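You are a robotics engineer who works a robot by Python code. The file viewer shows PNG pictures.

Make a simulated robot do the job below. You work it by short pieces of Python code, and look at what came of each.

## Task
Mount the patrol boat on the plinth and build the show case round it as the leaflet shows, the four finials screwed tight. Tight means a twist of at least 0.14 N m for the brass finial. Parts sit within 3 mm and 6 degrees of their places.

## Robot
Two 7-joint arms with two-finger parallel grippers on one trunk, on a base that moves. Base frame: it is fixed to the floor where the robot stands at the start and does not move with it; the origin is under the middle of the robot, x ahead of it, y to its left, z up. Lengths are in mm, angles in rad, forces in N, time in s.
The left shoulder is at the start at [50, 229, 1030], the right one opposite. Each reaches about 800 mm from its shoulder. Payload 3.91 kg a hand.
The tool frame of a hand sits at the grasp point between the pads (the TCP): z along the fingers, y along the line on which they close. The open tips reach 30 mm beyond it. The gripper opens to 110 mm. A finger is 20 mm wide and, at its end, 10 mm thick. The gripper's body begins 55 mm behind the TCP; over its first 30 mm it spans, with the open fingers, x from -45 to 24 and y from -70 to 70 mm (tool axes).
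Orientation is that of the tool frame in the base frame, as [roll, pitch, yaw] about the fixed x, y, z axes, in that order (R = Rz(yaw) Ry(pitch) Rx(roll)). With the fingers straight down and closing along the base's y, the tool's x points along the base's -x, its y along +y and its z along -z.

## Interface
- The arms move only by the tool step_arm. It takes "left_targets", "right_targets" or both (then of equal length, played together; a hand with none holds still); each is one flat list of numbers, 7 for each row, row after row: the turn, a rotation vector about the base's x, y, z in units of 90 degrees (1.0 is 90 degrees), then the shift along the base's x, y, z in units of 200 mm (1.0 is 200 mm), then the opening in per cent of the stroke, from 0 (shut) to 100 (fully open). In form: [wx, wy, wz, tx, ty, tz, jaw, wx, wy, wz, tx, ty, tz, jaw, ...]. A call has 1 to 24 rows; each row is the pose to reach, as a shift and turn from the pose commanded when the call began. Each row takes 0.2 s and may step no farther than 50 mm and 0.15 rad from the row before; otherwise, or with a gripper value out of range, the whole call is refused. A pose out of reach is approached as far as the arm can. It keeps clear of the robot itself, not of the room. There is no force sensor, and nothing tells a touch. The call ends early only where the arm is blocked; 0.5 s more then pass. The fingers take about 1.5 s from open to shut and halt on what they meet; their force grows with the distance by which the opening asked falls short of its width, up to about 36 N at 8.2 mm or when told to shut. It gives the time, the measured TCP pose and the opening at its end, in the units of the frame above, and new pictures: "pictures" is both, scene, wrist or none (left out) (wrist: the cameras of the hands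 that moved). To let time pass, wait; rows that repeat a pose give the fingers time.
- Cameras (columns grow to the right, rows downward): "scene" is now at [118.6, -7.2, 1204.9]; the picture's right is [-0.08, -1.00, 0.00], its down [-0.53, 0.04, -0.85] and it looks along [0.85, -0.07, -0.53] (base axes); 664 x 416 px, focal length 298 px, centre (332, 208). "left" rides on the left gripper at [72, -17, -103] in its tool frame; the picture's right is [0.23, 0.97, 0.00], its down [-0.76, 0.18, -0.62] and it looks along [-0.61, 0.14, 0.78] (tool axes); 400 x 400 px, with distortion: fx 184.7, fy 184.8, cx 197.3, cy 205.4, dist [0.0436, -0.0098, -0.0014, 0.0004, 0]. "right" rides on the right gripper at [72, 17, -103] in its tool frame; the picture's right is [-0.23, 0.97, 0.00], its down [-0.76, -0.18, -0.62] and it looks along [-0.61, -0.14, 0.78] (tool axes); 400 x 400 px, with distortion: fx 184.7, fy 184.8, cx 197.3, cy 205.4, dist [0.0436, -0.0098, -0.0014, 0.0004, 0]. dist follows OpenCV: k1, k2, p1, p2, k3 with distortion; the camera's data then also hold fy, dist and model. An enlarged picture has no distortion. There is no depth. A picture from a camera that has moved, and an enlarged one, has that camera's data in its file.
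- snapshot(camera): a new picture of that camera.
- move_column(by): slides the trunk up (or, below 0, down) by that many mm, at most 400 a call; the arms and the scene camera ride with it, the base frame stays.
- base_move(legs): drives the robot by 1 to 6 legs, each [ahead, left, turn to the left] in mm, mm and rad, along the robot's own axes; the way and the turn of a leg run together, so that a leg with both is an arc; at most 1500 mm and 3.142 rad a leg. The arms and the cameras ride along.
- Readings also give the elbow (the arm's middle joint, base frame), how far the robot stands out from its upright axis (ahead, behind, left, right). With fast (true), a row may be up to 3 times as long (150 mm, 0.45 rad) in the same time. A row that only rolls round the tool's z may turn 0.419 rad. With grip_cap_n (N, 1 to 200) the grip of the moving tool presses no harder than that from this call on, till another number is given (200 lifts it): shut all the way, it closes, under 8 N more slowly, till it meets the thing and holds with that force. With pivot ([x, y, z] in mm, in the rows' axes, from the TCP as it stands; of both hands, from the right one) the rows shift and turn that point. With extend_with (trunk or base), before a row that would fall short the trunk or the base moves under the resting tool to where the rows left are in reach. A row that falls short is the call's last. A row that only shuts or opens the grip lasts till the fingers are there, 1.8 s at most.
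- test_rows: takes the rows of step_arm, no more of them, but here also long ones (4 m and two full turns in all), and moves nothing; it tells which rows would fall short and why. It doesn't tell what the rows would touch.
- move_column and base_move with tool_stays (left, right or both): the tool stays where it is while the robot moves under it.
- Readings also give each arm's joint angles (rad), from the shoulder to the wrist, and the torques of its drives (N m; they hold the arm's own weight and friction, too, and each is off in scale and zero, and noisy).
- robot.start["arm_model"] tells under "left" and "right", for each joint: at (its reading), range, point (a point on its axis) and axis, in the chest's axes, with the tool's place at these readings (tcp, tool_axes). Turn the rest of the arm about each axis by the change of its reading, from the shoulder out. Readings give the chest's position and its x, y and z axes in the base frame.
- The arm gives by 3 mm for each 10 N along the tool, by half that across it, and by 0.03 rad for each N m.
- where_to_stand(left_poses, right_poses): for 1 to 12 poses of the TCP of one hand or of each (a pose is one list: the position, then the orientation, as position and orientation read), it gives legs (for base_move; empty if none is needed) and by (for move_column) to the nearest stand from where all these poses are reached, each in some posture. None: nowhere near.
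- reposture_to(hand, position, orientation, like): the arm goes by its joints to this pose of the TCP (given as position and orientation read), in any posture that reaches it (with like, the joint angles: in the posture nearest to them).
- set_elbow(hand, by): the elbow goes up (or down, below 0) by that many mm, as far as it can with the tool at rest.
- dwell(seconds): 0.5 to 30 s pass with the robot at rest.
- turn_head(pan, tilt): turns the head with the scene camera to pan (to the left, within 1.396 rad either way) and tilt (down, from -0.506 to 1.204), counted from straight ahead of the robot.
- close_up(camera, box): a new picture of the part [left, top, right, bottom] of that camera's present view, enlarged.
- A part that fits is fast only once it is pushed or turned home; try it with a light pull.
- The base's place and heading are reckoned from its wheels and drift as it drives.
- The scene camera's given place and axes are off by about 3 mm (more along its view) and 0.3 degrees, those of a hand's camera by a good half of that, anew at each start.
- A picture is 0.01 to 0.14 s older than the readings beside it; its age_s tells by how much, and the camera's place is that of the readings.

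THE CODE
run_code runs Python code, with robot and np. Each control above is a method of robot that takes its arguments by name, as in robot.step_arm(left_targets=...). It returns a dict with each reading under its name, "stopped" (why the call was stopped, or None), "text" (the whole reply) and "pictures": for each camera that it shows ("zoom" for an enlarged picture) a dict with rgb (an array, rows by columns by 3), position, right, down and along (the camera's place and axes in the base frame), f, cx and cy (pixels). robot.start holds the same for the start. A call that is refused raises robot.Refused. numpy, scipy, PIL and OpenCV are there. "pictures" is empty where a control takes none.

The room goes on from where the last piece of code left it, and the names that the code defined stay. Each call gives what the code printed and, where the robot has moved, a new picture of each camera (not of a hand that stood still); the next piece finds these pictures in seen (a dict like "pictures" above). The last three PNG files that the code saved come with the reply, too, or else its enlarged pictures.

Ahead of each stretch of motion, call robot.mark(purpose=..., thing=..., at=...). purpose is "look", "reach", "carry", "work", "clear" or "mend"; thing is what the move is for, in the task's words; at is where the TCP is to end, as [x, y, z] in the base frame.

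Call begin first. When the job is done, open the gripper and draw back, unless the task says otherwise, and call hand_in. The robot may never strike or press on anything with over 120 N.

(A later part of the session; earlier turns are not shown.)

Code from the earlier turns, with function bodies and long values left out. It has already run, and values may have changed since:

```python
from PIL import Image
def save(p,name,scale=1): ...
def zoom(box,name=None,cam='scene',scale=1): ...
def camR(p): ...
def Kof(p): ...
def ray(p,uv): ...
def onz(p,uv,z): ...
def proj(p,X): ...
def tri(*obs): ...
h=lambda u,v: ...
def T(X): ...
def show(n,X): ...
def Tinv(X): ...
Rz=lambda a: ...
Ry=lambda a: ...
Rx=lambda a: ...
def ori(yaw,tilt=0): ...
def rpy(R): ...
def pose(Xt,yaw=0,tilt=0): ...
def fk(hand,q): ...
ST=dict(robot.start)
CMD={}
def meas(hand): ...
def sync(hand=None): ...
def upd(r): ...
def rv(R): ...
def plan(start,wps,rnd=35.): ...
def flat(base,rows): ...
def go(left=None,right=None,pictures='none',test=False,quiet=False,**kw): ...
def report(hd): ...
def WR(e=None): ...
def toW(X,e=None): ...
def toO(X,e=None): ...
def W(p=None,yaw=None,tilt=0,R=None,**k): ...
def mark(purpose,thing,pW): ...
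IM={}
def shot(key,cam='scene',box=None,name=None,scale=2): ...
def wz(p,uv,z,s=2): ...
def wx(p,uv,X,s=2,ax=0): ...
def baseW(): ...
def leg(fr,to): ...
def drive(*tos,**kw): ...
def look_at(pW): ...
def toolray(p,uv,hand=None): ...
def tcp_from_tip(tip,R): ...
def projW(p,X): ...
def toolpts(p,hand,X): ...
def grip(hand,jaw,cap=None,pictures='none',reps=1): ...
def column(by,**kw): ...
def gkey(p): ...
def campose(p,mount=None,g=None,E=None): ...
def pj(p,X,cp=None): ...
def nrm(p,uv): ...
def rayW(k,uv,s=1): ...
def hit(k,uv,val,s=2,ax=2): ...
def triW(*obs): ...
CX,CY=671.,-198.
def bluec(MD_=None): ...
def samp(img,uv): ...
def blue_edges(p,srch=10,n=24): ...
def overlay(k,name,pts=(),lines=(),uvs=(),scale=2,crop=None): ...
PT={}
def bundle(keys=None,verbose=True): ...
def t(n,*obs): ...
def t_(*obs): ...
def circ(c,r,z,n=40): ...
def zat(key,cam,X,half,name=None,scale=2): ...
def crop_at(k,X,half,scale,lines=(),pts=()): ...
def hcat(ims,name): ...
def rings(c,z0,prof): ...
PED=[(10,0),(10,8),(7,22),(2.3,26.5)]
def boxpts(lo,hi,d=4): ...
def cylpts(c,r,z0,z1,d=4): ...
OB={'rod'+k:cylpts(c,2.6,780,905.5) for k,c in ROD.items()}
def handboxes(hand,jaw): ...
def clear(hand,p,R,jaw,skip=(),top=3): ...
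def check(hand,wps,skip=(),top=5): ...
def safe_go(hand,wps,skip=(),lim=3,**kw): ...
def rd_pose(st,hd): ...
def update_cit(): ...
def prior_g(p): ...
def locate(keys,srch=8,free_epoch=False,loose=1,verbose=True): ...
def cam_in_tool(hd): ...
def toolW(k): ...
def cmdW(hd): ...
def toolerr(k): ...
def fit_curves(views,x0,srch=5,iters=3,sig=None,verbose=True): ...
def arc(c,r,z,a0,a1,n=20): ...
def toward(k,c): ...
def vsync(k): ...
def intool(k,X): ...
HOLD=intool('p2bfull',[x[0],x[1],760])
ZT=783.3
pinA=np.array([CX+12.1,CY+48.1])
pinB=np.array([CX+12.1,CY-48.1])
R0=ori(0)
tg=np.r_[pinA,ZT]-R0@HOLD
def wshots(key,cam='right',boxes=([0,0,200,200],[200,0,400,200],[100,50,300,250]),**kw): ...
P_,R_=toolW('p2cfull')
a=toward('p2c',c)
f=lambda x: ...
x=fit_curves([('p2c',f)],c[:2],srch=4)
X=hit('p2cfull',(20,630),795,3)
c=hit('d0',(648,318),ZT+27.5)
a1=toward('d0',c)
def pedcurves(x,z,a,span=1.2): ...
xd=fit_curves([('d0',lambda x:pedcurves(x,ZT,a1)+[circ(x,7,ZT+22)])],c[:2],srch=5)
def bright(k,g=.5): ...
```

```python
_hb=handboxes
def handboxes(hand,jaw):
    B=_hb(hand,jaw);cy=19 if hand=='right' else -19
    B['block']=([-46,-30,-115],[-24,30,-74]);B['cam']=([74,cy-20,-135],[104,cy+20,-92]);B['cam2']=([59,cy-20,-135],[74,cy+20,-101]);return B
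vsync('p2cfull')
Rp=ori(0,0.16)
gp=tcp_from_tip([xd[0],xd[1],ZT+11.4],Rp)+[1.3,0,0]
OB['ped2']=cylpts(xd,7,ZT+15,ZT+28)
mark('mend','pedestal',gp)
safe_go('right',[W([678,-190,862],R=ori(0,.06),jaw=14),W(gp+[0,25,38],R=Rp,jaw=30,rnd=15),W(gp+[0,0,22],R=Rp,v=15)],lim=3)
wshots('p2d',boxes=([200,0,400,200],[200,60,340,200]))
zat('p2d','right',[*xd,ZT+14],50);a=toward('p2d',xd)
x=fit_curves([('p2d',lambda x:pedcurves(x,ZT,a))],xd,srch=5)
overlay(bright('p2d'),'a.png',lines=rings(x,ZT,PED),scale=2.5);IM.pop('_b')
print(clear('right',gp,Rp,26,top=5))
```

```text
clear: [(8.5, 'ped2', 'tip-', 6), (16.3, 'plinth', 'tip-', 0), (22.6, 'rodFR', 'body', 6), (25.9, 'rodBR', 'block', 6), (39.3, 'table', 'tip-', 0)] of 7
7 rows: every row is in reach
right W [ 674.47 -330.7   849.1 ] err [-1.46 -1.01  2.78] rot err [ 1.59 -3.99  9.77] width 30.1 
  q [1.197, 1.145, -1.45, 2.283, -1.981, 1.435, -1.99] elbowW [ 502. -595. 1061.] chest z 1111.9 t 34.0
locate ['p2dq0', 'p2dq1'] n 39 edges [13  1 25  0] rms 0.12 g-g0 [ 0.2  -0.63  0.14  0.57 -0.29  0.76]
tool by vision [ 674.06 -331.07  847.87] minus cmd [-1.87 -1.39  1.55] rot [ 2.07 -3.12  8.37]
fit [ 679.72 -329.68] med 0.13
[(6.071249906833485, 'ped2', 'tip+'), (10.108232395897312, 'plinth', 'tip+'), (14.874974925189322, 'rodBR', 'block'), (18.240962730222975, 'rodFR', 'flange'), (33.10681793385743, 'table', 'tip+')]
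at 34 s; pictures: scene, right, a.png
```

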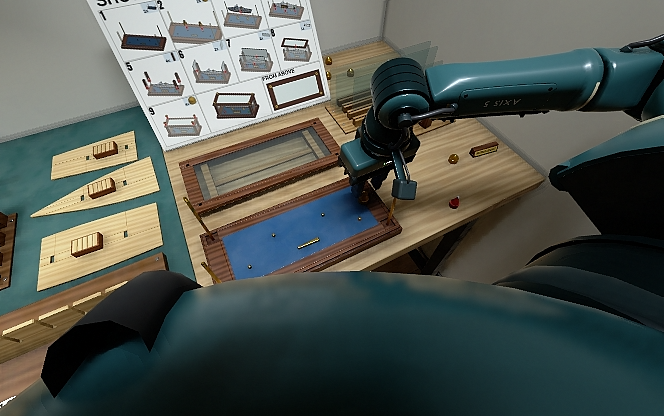

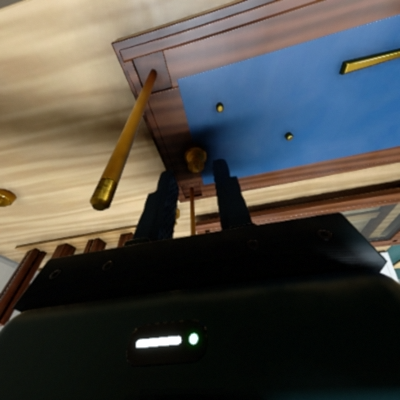

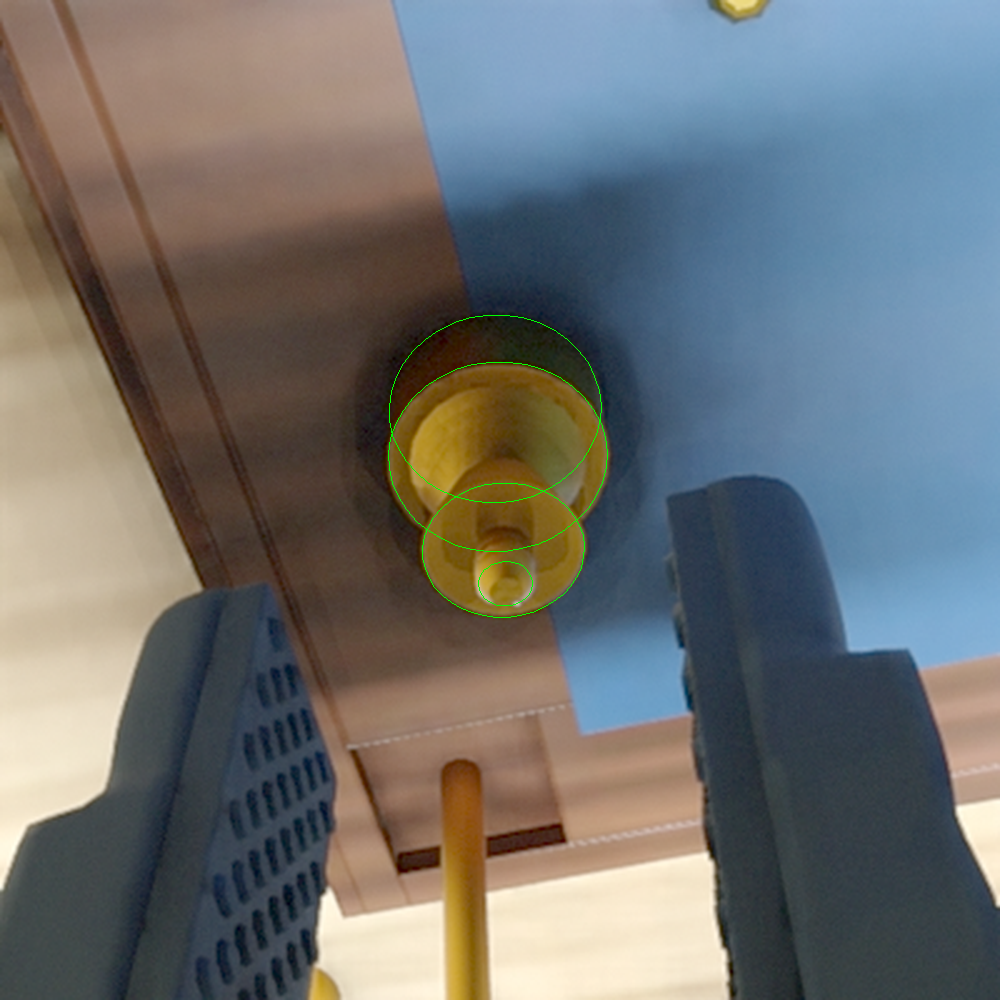

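```python
vsync('p2dfull');xd=x.copy()
gp=tcp_from_tip([xd[0],xd[1],ZT+11.4],Rp)+[1.3,0,0]
go(right=[W(gp,R=Rp,v=10,jaw=24)])
grip('right',0,cap=14)
wshots('p2e',boxes=([200,0,400,200],[200,60,340,200]))
zat('p2e','right',[*xd,ZT+14],50)
x=fit_curves([('p2e',lambda x:pedcurves(x,ZT,a,.8))],xd,srch=5)
HOLD=intool('p2efull',[x[0],x[1],ZT]);print(HOLD)
go(right=[dict(p=CMD['right'][0]+[0,0,9],v=5)])
upd(robot.dwell(seconds=1.0));report('right')
box=[147,135,247,235]
def rebox(k):  # box of the plain picture that an enlarged one was made from
    return ZB[k]
shot('p2f',cam='right',box=box)
overlay(bright('p2e'),'a.png',lines=rings(x,ZT,PED),scale=2)
wshots('p2f',boxes=([200,0,400,200],[200,60,340,200]))
P_,R_=toolW('p2ffull');c=P_+R_@HOLD;print(c)
overlay(bright('p2f'),'b.png',lines=rings(c,c[2],PED),scale=2);IM.pop('_b');
```

```text
right W [ 676.36 -329.29  824.7 ] err [0.12 0.4  0.38] rot err [-0.59 -2.   -0.58] width 24.2 
  q [1.185, 1.122, -1.518, 2.246, -2.039, 1.381, -1.969] elbowW [ 508. -590. 1052.] chest z 1111.7 t 35.2
right W [ 676.04 -329.3   825.4 ] err [-0.19  0.39  1.08] rot err [-0.59 -2.   -0.58] width 12.8 
  q [1.187, 1.122, -1.517, 2.246, -2.035, 1.384, -1.969] elbowW [ 507. -591. 1056.] chest z 1111.7 t 36.7
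locate ['p2eq0', 'p2eq1'] n 33 edges [11  0 22  0] rms 0.12 g-g0 [ 0.02 -0.33  0.57  0.38 -0.39  0.73]
tool by vision [ 676.54 -329.55  824.87] minus cmd [0.31 0.14 0.56] rot [-0.78 -1.57 -2.53]
fit [ 679.78 -329.55] med 0.21
[ 3.49  0.04 41.55]
right W [ 676.76 -328.99  835.4 ] err [0.53 0.69 2.08] rot err [-0.59 -2.   -0.58] width 12.8 
  q [1.203, 1.127, -1.504, 2.258, -2.014, 1.401, -1.97] elbowW [ 508. -592. 1061.] chest z 1111.7 t 37.6
right W [ 676.85 -328.71  835.2 ] err [0.61 0.98 1.88] rot err [-0.59 -2.   -0.58] width 12.8 
  q [1.203, 1.126, -1.504, 2.257, -2.014, 1.401, -1.97] elbowW [ 508. -592. 1061.] chest z 1111.7 t 38.6
locate ['p2fq0', 'p2fq1'] n 36 edges [12  0 24  0] rms 0.11 g-g0 [-0.26 -1.31 -0.13  1.01 -0.52  0.38]
tool by vision [ 676.72 -328.94  833.32] minus cmd [0.48 0.74 0.  ] rot [ 0.39 -0.72 -1.97]
[ 679.92 -328.9   791.74]
at 39 s; pictures: scene, right, a.png, b.png
```

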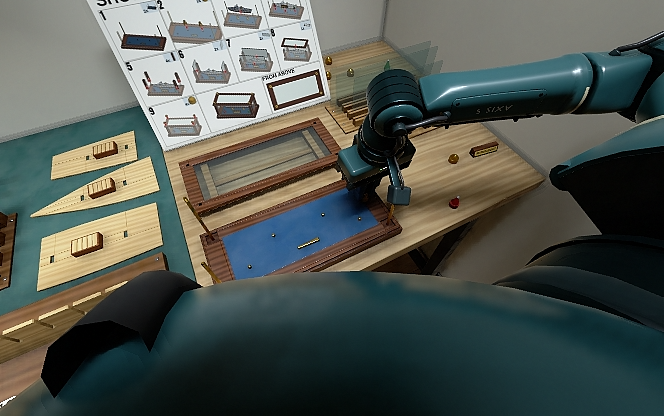

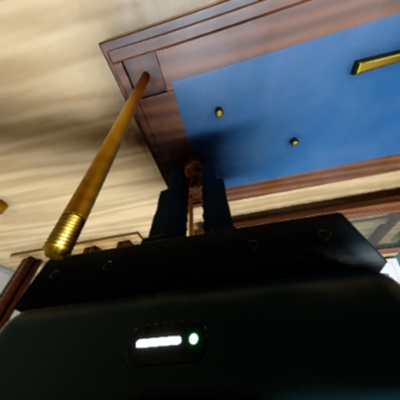

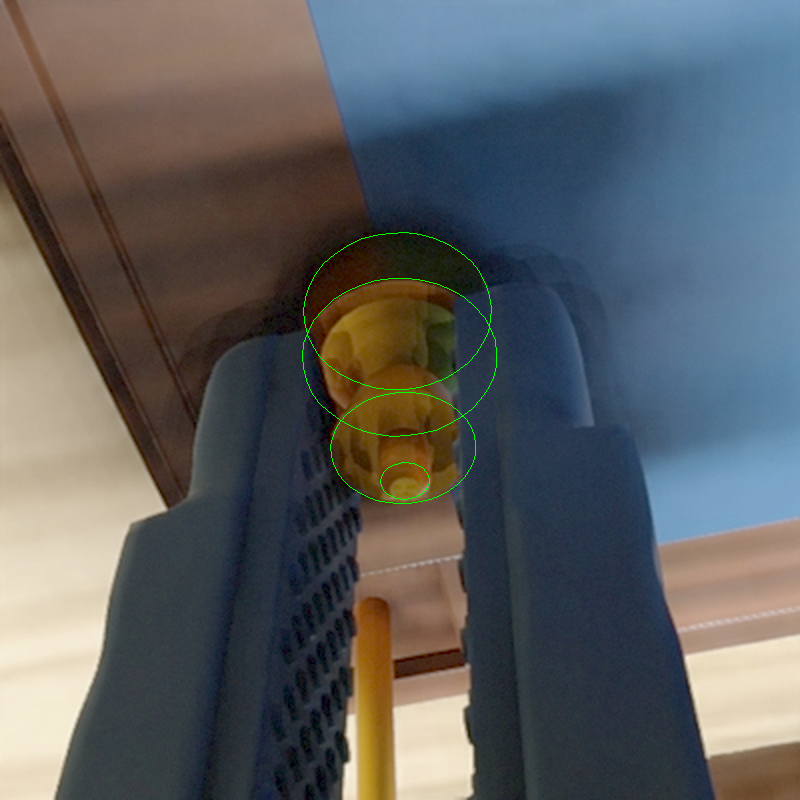

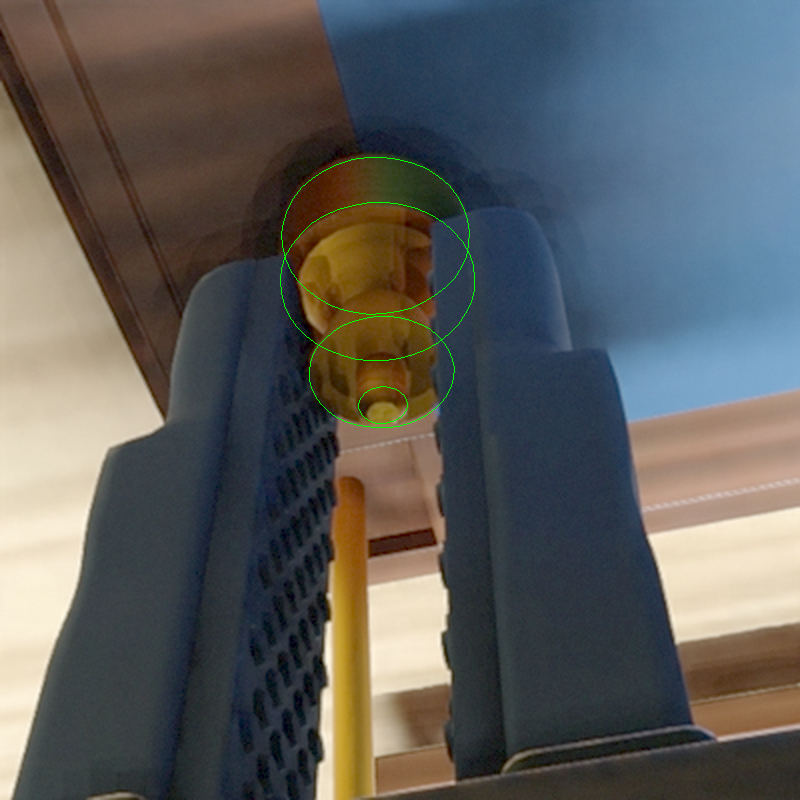

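```python
del OB['ped2']
vsync('p2ffull')
tg=np.r_[pinA,ZT]-Rp@HOLD
mark('carry','pedestal',tg)
safe_go('right',[W([tg[0],-290,tg[2]+14],R=Rp,v=30),W(tg+[0,-25,14],R=Rp,v=30),W(tg+[0,0,9.5],R=Rp,v=14)])
def held_ped(key,pin):
    wshots(key);P_,R_=toolW(key+'full');c=P_+R_@HOLD
    zat(key,'right',c+[0,0,14],50);a=toward(key,c)
    f=lambda x:pedcurves(x,c[2],a,.8)+[arc(x[2:],7,c[2]+22,a+np.pi-.9,a+np.pi+.9)]
    x=fit_curves([(key,f)],np.r_[c[:2],c[:2]],srch=4);print('pred',c,'base off',x[:2]-pin,'top off',x[2:]-pin)
    overlay(bright(key),'a.png',lines=f(x)+rings(pin,ZT,[(2.7,0)]),scale=2.5);IM.pop('_b');return x,c[2]
x,zz=held_ped('p2g',pinA)
zat('p2gs','scene',[*pinA,800],35,name='b.png')
```

```text
clear: [(16.4, 'rodBR', 'block', 0), (19.9, 'plinth', 'tip-', 0), (21.3, 'rodFR', 'body', 0), (42.9, 'table', 'tip-', 0), (43.2, 'rodFL', 'body', 7)] of 8
8 rows: every row is in reach
right W [ 681.08 -149.65  837.1 ] err [1.15 0.29 2.72] rot err [-2.56 -2.   -0.9 ] width 12.8 
  q [1.222, 0.492, -1.515, 2.066, -2.056, 1.62, -1.581] elbowW [ 634. -449. 1017.] chest z 1111.7 t 40.6
locate ['p2gq0', 'p2gq1', 'p2gq2'] n 63 edges [26  0 18 19] rms 0.15 g-g0 [ 0.97 -0.75 -0.04  0.86  0.24  1.62]
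tool by vision [ 680.92 -149.34  836.32] minus cmd [0.99 0.6  1.94] rot [-1.42 -0.54 -2.58]
fit [ 684.02 -149.33  683.59 -149.26] med 0.27
pred [ 684.11 -149.37  794.74] base off [0.92 0.57] top off [0.49 0.64]
at 41 s; pictures: scene, right, a.png, b.png
```

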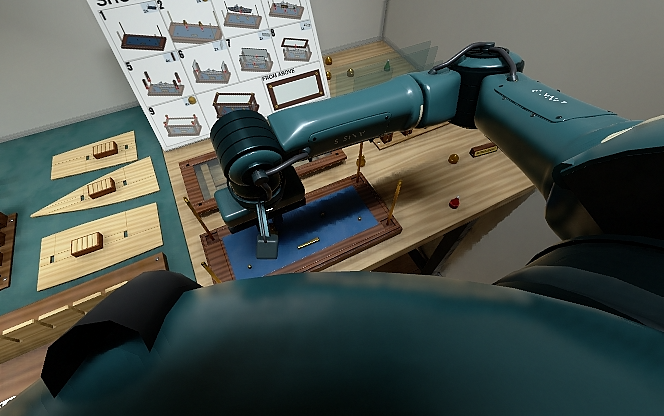

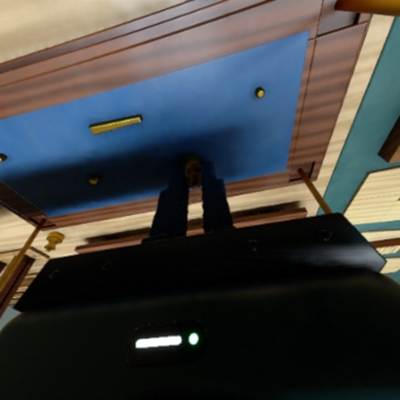

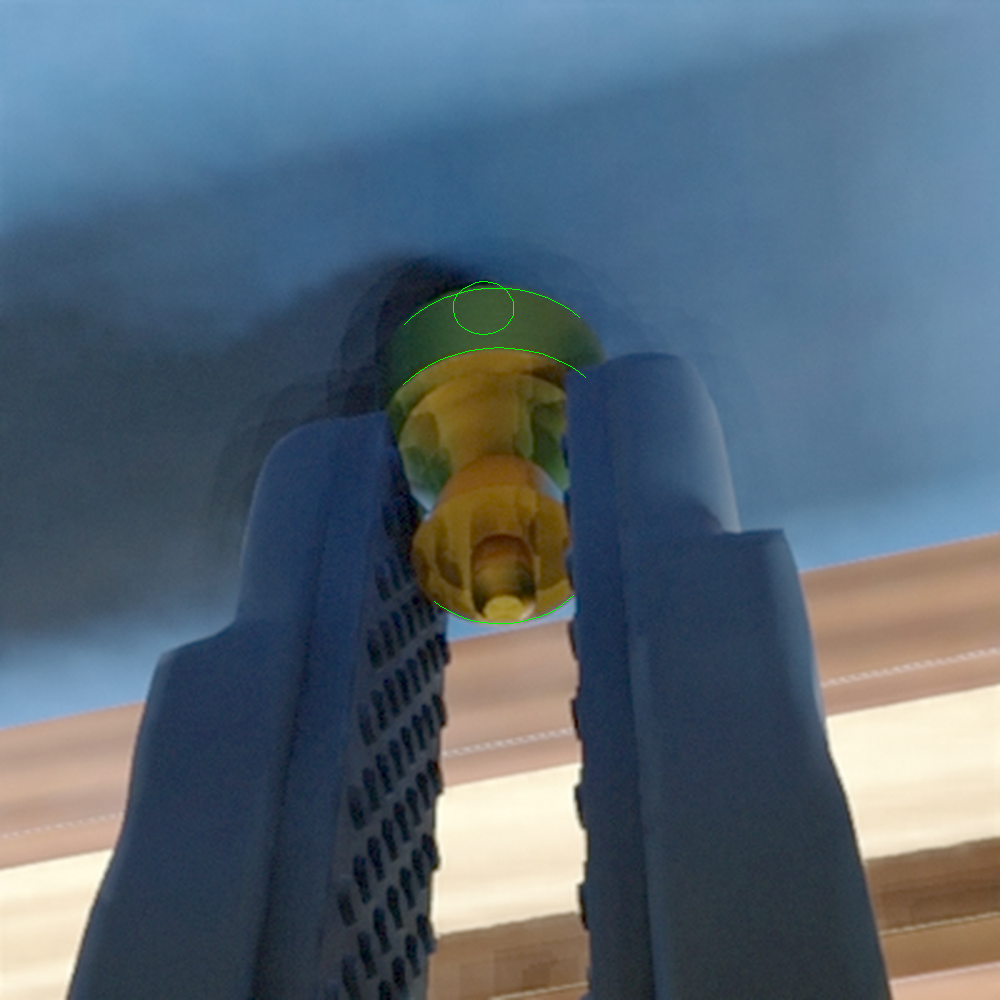

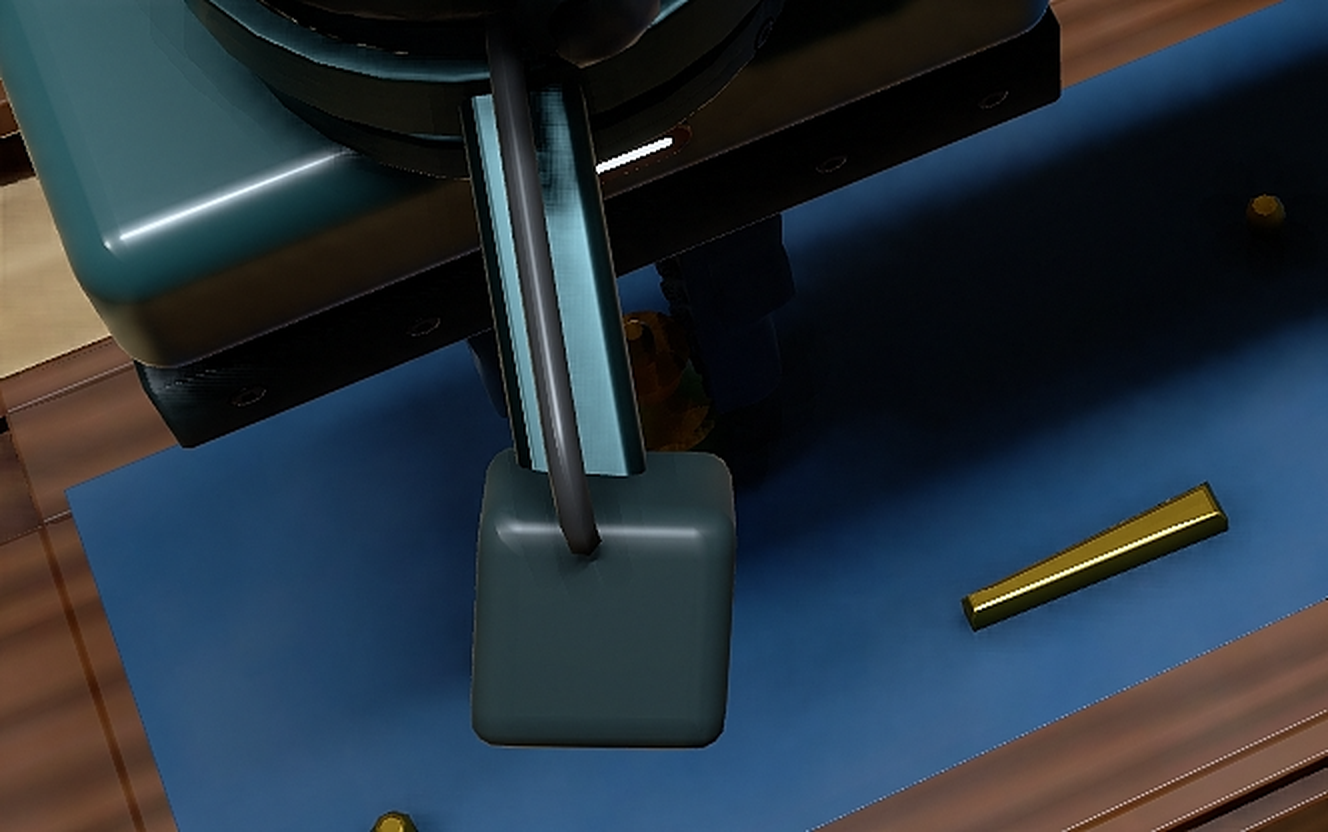

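```python
def rel(hand,d,v=5,rot=None,**k):
    w=dict(p=CMD[hand][0]+WR()@np.array(d,float),v=v)
    if rot is not None: w['rv']=WR()@np.array(rot,float)
    return go(**{hand:[w]},**k)
rel('right',[-0.9,-0.6,ZT+6.5-zz],v=4)
x,zz=held_ped('p2h',pinA)
```

```text
right W [ 679.65 -150.57  830.  ] err [ 0.62 -0.04  0.56] rot err [-0.59 -2.   -0.58] width 12.8 
  q [1.211, 0.496, -1.525, 2.065, -2.072, 1.606, -1.581] elbowW [ 629. -446. 1017.] chest z 1111.7 t 41.5
locate ['p2hq0', 'p2hq1', 'p2hq2'] n 63 edges [28  0 18 17] rms 0.11 g-g0 [ 0.68 -0.39 -0.22  0.56 -0.36  2.22]
tool by vision [ 679.84 -150.17  829.68] minus cmd [0.81 0.36 0.24] rot [ 0.06 -1.65 -2.38]
fit [ 683.06 -150.18  682.57 -150.13] med 0.25
pred [ 683.08 -150.14  788.11] base off [-0.04 -0.28] top off [-0.53 -0.23]
at 42 s; pictures: scene, right, a.png
```

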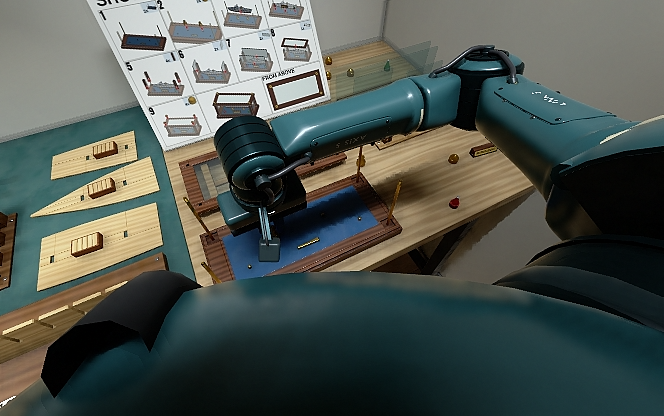

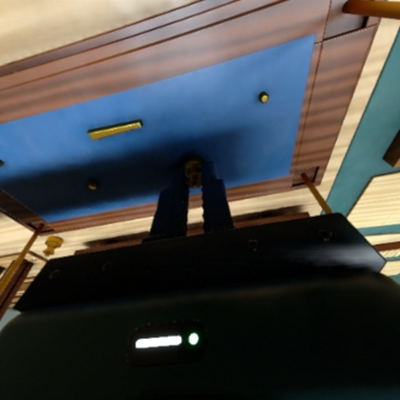

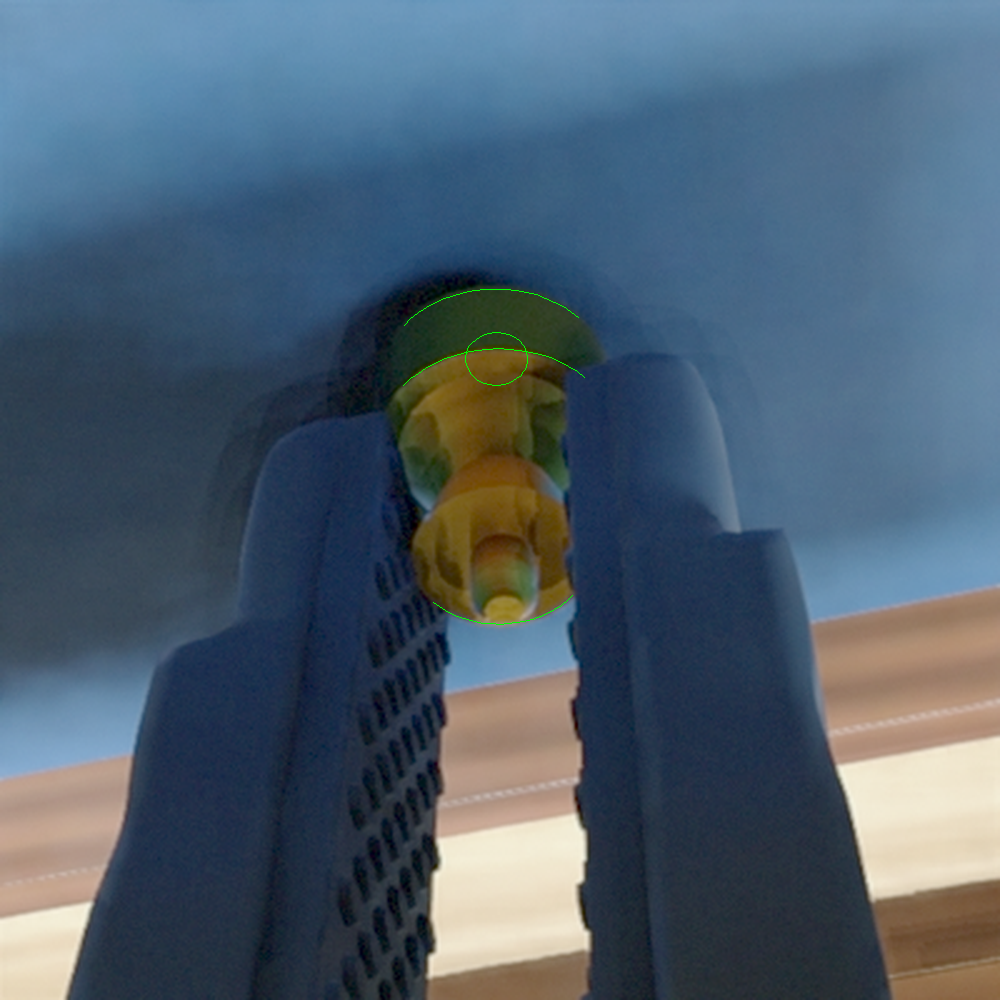

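```python
def torq(hand,n=6):
    L=[]
    for i in range(n):
        r=robot.snapshot(camera=hand)
        if hand+'_joint torques' not in r: return np.array(ST[hand+'_joint torques'],float)
        L.append(r[hand+'_joint torques'])
    return np.mean(L,0)
def jac(hand):
    q=ST[hand+'_joint angles'];p0,R0_,_=fk(hand,q);J=np.zeros((6,7));C=WR().T@np.array(ST['chest axes']).T
    for i in range(7):
        qq=np.array(q,float);qq[i]+=1e-4;p1,R1,_=fk(hand,qq);J[:3,i]=C@(p1-p0)/1e-4/1000;J[3:,i]=C@rv(R1@R0_.T)/1e-4
    return J
def force(hand,t0,t1=None):
    t1=torq(hand) if t1 is None else t1;J=jac(hand);w=1/np.array([.4,.4,.3,.25,.06,.06,.04]);d=t1-t0
    F=np.linalg.lstsq((J.T[:,:3]*w[:,None])[:6],(d*w)[:6],rcond=None)[0];print('dtau',d,'force by hand',F);return F
t0=torq('right');print(t0,ST['right_joint torques'])
mark('work','pedestal',tg)
rel('right',[0.1,0.2,-8.0],v=3)
force('right',t0)
x,zz=held_ped('p2i',pinA)
a=toward('p2i',pinA);x=fit_curves([('p2i',lambda x:pedcurves([pinA[0],x[0]],x[1],a,.8))],[pinA[1],ZT],srch=6);print('if on the pin: y off, z',x[0]-pinA[1],x[1]-ZT)
```

```text
[12.13  0.83  6.24  2.26 -0.06  0.01  0.07] [12.13, 0.83, 6.24, 2.26, -0.06, 0.01, 0.07]
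right W [ 680.46 -150.3   826.  ] err [1.34 0.04 4.56] rot err [-0.59 -4.   -0.58] width 12.8 
  q [1.204, 0.494, -1.534, 2.058, -2.086, 1.597, -1.583] elbowW [ 627. -450. 1011.] chest z 1111.8 t 42.5
dtau [-1.51 -0.38 -1.98 -0.62  0.1  -0.34 -0.04] force by hand [ 0.6   1.79 -6.79]
locate ['p2iq0', 'p2iq1', 'p2iq2'] n 60 edges [27  0 17 16] rms 0.1 g-g0 [ 0.72 -0.48  0.24  0.64 -0.67  1.99]
tool by vision [ 680.29 -150.06  824.78] minus cmd [1.17 0.27 3.34] rot [ 1.32 -3.21 -3.04]
fit [ 683.49 -150.    683.19 -150.09] med 0.42
pred [ 683.6  -149.98  783.21] base off [ 0.39 -0.1 ] top off [ 0.09 -0.19]
fit [-149.92  783.85] med 0.33
if on the pin: y off, z -0.023142945693791717 0.5478371115548271
at 43 s; pictures: scene, right, a.png
```

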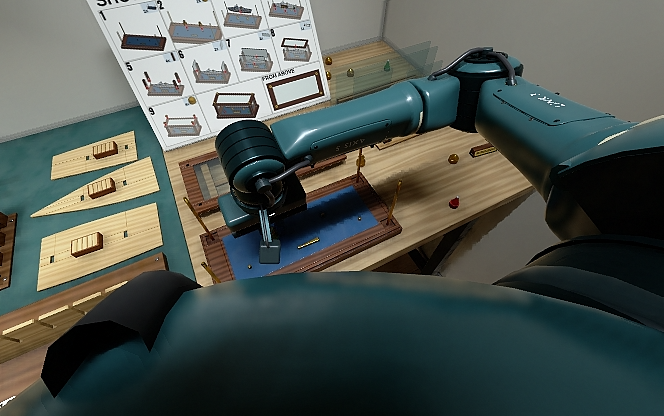

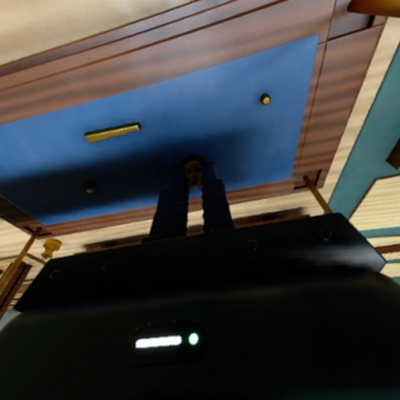

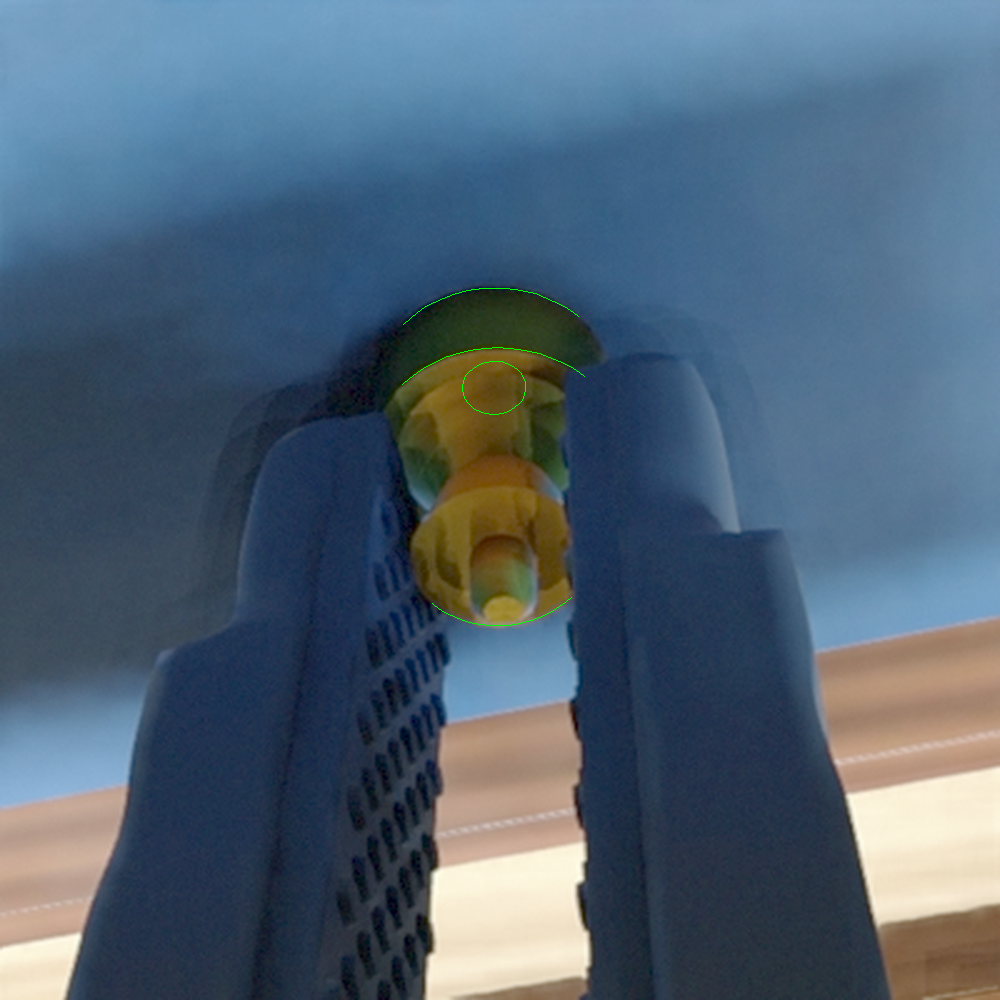

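```python
rel('right',[0,0,4.8],v=3)
force('right',t0)
x,zz=held_ped('p2j',pinA)
```

```text
right W [ 680.46 -150.3   826.  ] err [ 1.34  0.04 -0.24] rot err [-0.59 -2.   -0.58] width 12.8 
  q [1.204, 0.494, -1.534, 2.059, -2.082, 1.599, -1.583] elbowW [ 633. -453. 1011.] chest z 1111.6 t 43.3
dtau [ 1.44 -0.76  1.09  0.66  0.17  0.02 -0.06] force by hand [-1.55 -0.08  4.87]
locate ['p2jq0', 'p2jq1', 'p2jq2'] n 59 edges [27  0 17 15] rms 0.11 g-g0 [ 0.7  -0.44  0.23  0.57 -0.8   1.95]
tool by vision [ 680.33 -150.11  824.84] minus cmd [ 1.2   0.22 -1.4 ] rot [ 0.93 -1.23 -3.07]
fit [ 683.47 -150.03  683.17 -150.13] med 0.41
pred [ 683.55 -150.05  783.26] base off [ 0.37 -0.13] top off [ 0.07 -0.23]
at 43 s; pictures: scene, a.png
```

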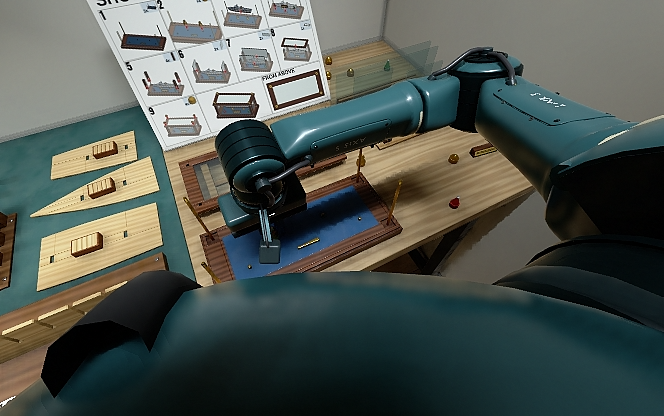

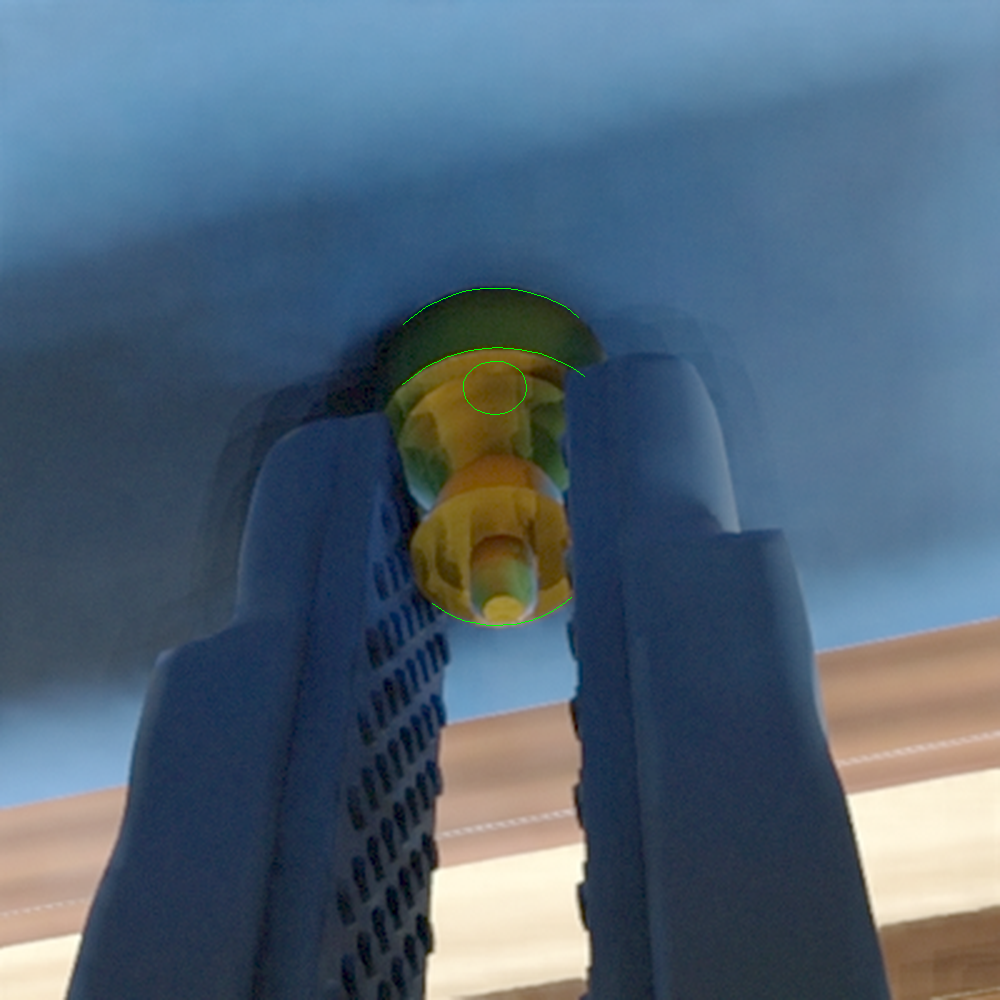

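```python
OB['pedA']=cylpts(pinA,7,ZT+15,ZT+28)
c1=np.array([781.5,-385.1]);OB['ped1']=cylpts(c1,7,775,788)
R1=ori(0.15)
mark('clear','pedestal',cmdW('right')[0]+[0,0,40])
grip('right',26)
mark('reach','pedestal',[*c1,801.4])
p_=cmdW('right')[0]
safe_go('right',[W(p_+[0,0,50],R=Rp,v=35,rnd=25),W([715,-235,950],R=ori(.05,.08),jaw=30),W([778,-378,962],R=R1,rnd=30),W([*c1,826],R=R1,v=35)])
wshots('p1a',boxes=([200,0,400,200],[240,40,400,200]))
zat('p1a','right',[*c1,774],50);a=toward('p1a',c1)
x=fit_curves([('p1a',lambda x:pedcurves(x,760,a))],c1,srch=6)
overlay(bright('p1a'),'a.png',lines=rings(x,760,PED),scale=2);IM.pop('_b');
```

```text
right W [ 680.76 -149.66  828.1 ] err [1.64 0.68 1.86] rot err [-0.59 -2.   -0.58] width 26.1 
  q [1.208, 0.494, -1.531, 2.059, -2.077, 1.602, -1.585] elbowW [ 628. -448. 1010.] chest z 1111.8 t 43.9
clear: [(5.6, 'pedA', 'tip+', 0), (11.3, 'ped1', 'tip+', 12), (15.1, 'lid', 'tip+', 12), (18.6, 'plinth', 'tip+', 0), (19.1, 'rodBR', 'body', 12)] of 13
13 rows: every row is in reach
right W [ 781.59 -384.29  825.5 ] err [ 0.09  0.81 -0.5 ] rot err [-2.71  0.61 -3.49] width 30.9 
  q [1.183, 0.967, -1.353, 1.691, -1.801, 1.496, -2.571] elbowW [ 543. -566. 1044.] chest z 1111.7 t 47.0
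locate ['p1aq0', 'p1aq1'] n 19 edges [ 0  6 13  0] rms 0.12 g-g0 [ 0.29  0.05 -0.09  0.02 -0.13  0.53]
tool by vision [ 782.17 -385.04  826.12] minus cmd [0.67 0.06 0.12] rot [-3.69  0.48 -4.33]
fit [ 782.1 -386. ] med 0.06
at 47 s; pictures: scene, right, a.png
```

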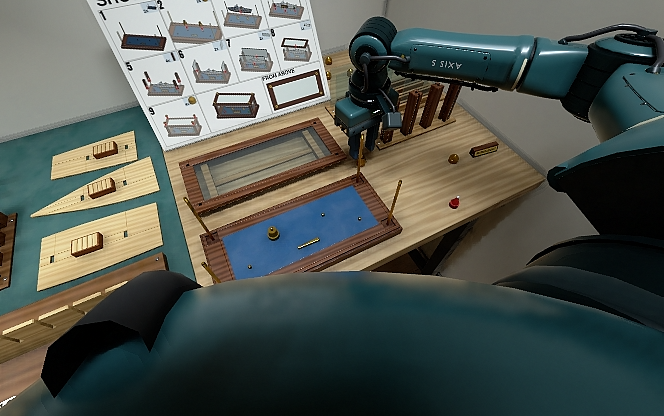

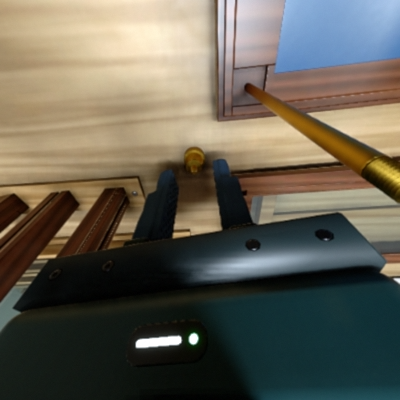

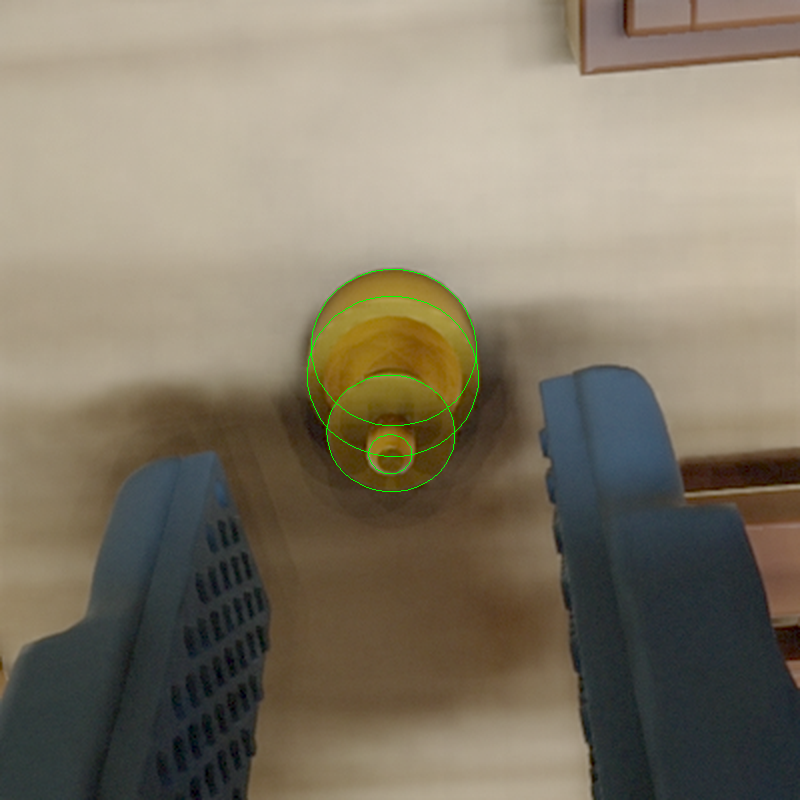

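```python
vsync('p1afull');c1=x.copy()
go(right=[W([*c1,801.6],R=R1,v=12,jaw=24)])
grip('right',0,cap=14)
wshots('p1b',boxes=([200,0,400,200],[240,40,400,200]))
zat('p1b','right',[*c1,774],50)
x=fit_curves([('p1b',lambda x:pedcurves(x,760,a,.8))],c1,srch=5)
HOLD=intool('p1bfull',[x[0],x[1],760]);print(HOLD)
assert 12<ST['right_width']<14
del OB['ped1'];tg=np.r_[pinB,ZT]-R1@HOLD
mark('carry','pedestal',tg)
safe_go('right',[W([*c1,872],R=R1,v=30,rnd=12),W([772,-295,872],R=R1,v=32),W([tg[0],tg[1],866],R=R1,v=32,rnd=20),W(tg+[0,0,9],R=R1,v=14)])
x,zz=held_ped('p1c',pinB)
```

```text
right W [ 781.63 -385.87  802.1 ] err [-0.46  0.13  0.5 ] rot err [-3.7   0.44  7.51] width 28.7 
  q [1.145, 0.956, -1.368, 1.663, -1.829, 1.447, -2.59] elbowW [ 544. -562. 1036.] chest z 1111.7 t 48.3
right W [ 781.76 -385.8   802.1 ] err [-0.34  0.2   0.5 ] rot err [-3.86  1.43  5.51] width 12.6 
  q [1.145, 0.956, -1.368, 1.663, -1.829, 1.447, -2.588] elbowW [ 544. -562. 1033.] chest z 1111.7 t 49.8
locate ['p1bq0', 'p1bq1'] n 15 edges [ 0  5 10  0] rms 0.15 g-g0 [ 0.24 -0.41 -0.39  0.29 -0.03  0.3 ]
tool by vision [ 782.11 -386.43  802.32] minus cmd [ 0.02 -0.43  0.72] rot [-4.3   2.26  3.22]
fit [ 782.27 -386.64] med 0.07
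[-0.25 -0.06 42.32]
clear: [(12.8, 'rodBR', 'cam2', 0), (16.1, 'post1', 'body', 0), (17.0, 'table', 'tip-', 0), (17.1, 'lid', 'fing+', 0), (21.6, 'plinth', 'tip+', 11)] of 12
12 rows: every row is in reach
right W [ 683.55 -245.75  836.  ] err [0.7  0.32 1.38] rot err [-3.7   0.44  5.51] width 12.6 
  q [1.164, 0.791, -1.41, 2.087, -1.883, 1.6, -2.016] elbowW [ 579. -528. 1026.] chest z 1113.9 t 52.5
locate ['p1cq0', 'p1cq1', 'p1cq2'] n 59 edges [31  7 19  2] rms 0.12 g-g0 [ 0.61 -0.67 -0.05  0.43 -0.5   2.14]
tool by vision [ 683.45 -245.98  835.52] minus cmd [0.6  0.09 0.89] rot [-2.91  1.3   2.44]
fit [ 683.57 -246.08  683.45 -246.06] med 0.26
pred [ 683.65 -246.13  793.19] base off [0.47 0.02] top off [0.35 0.04]
at 53 s; pictures: scene, right, a.png
```

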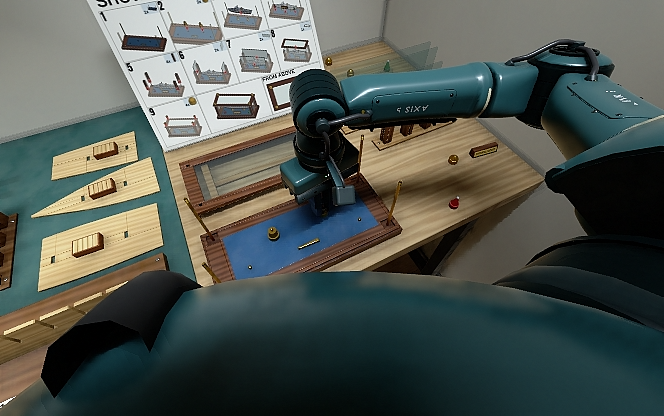

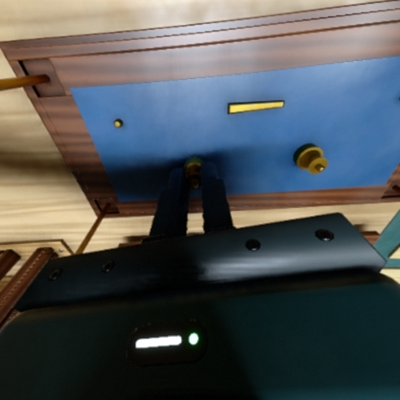

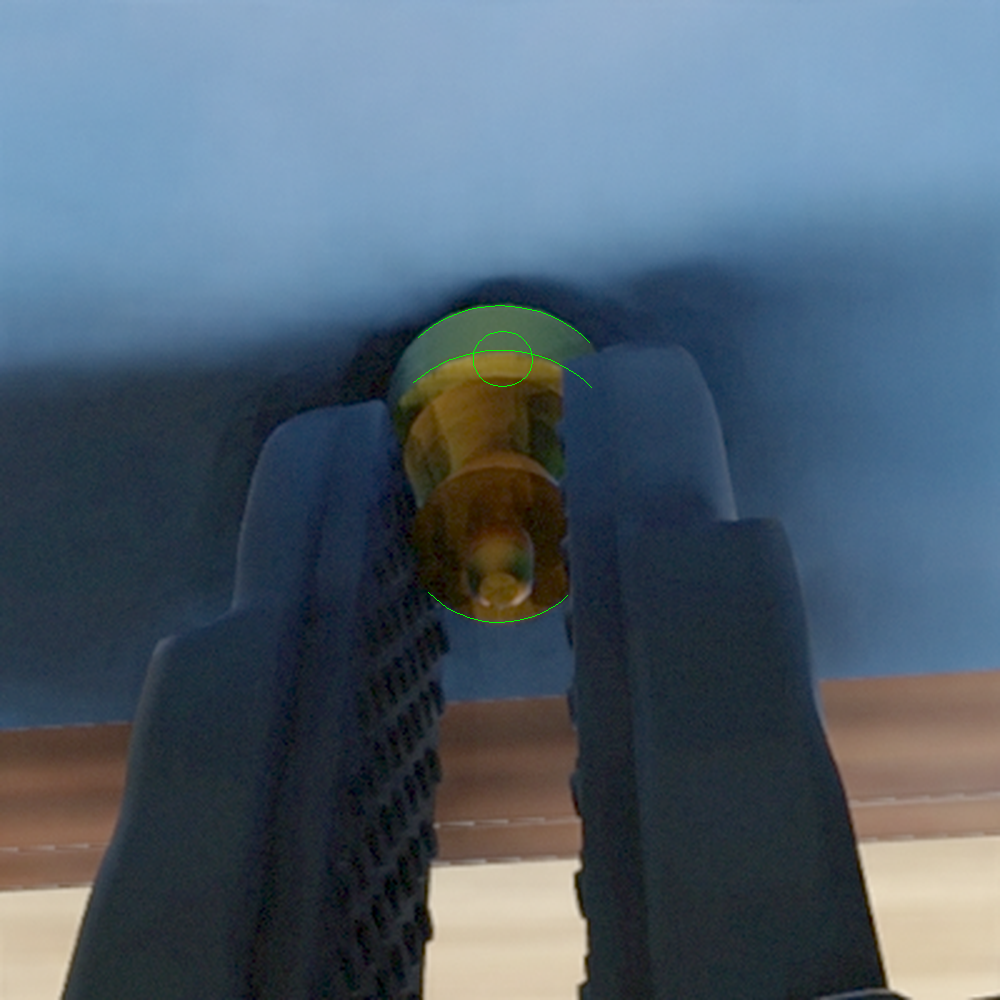

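```python
t0=torq('right');mark('work','pedestal',tg)
p_=cmdW('right')[0]
go(right=[W(p_+[-0.3,0,-3],v=3),W(p_+[-0.3,0,-(zz-ZT)-3.2],v=3)])
force('right',t0)
x,zz=held_ped('p1d',pinB)
```

```text
right W [ 682.18 -246.8   825.9 ] err [-0.36 -0.72  4.37] rot err [-3.4  -1.54  5.51] width 12.6 
  q [1.145, 0.789, -1.422, 2.079, -1.909, 1.58, -2.021] elbowW [ 578. -530. 1022.] chest z 1114.0 t 53.8
dtau [-2.72 -0.12 -2.2  -0.29  0.03 -0.03 -0.02] force by hand [-0.29  0.3  -7.62]
locate ['p1dq0', 'p1dq1', 'p1dq2'] n 50 edges [30  7 12  1] rms 0.11 g-g0 [ 0.96 -0.64  0.3   0.3  -0.16  2.05]
tool by vision [ 683.12 -246.24  825.11] minus cmd [ 0.58 -0.17  3.58] rot [-2.37 -1.78  1.89]
fit [ 683.51 -246.24  683.42 -246.23] med 0.21
pred [ 683.46 -246.36  782.79] base off [ 0.41 -0.14] top off [ 0.32 -0.13]
at 54 s; pictures: scene, right, a.png
```

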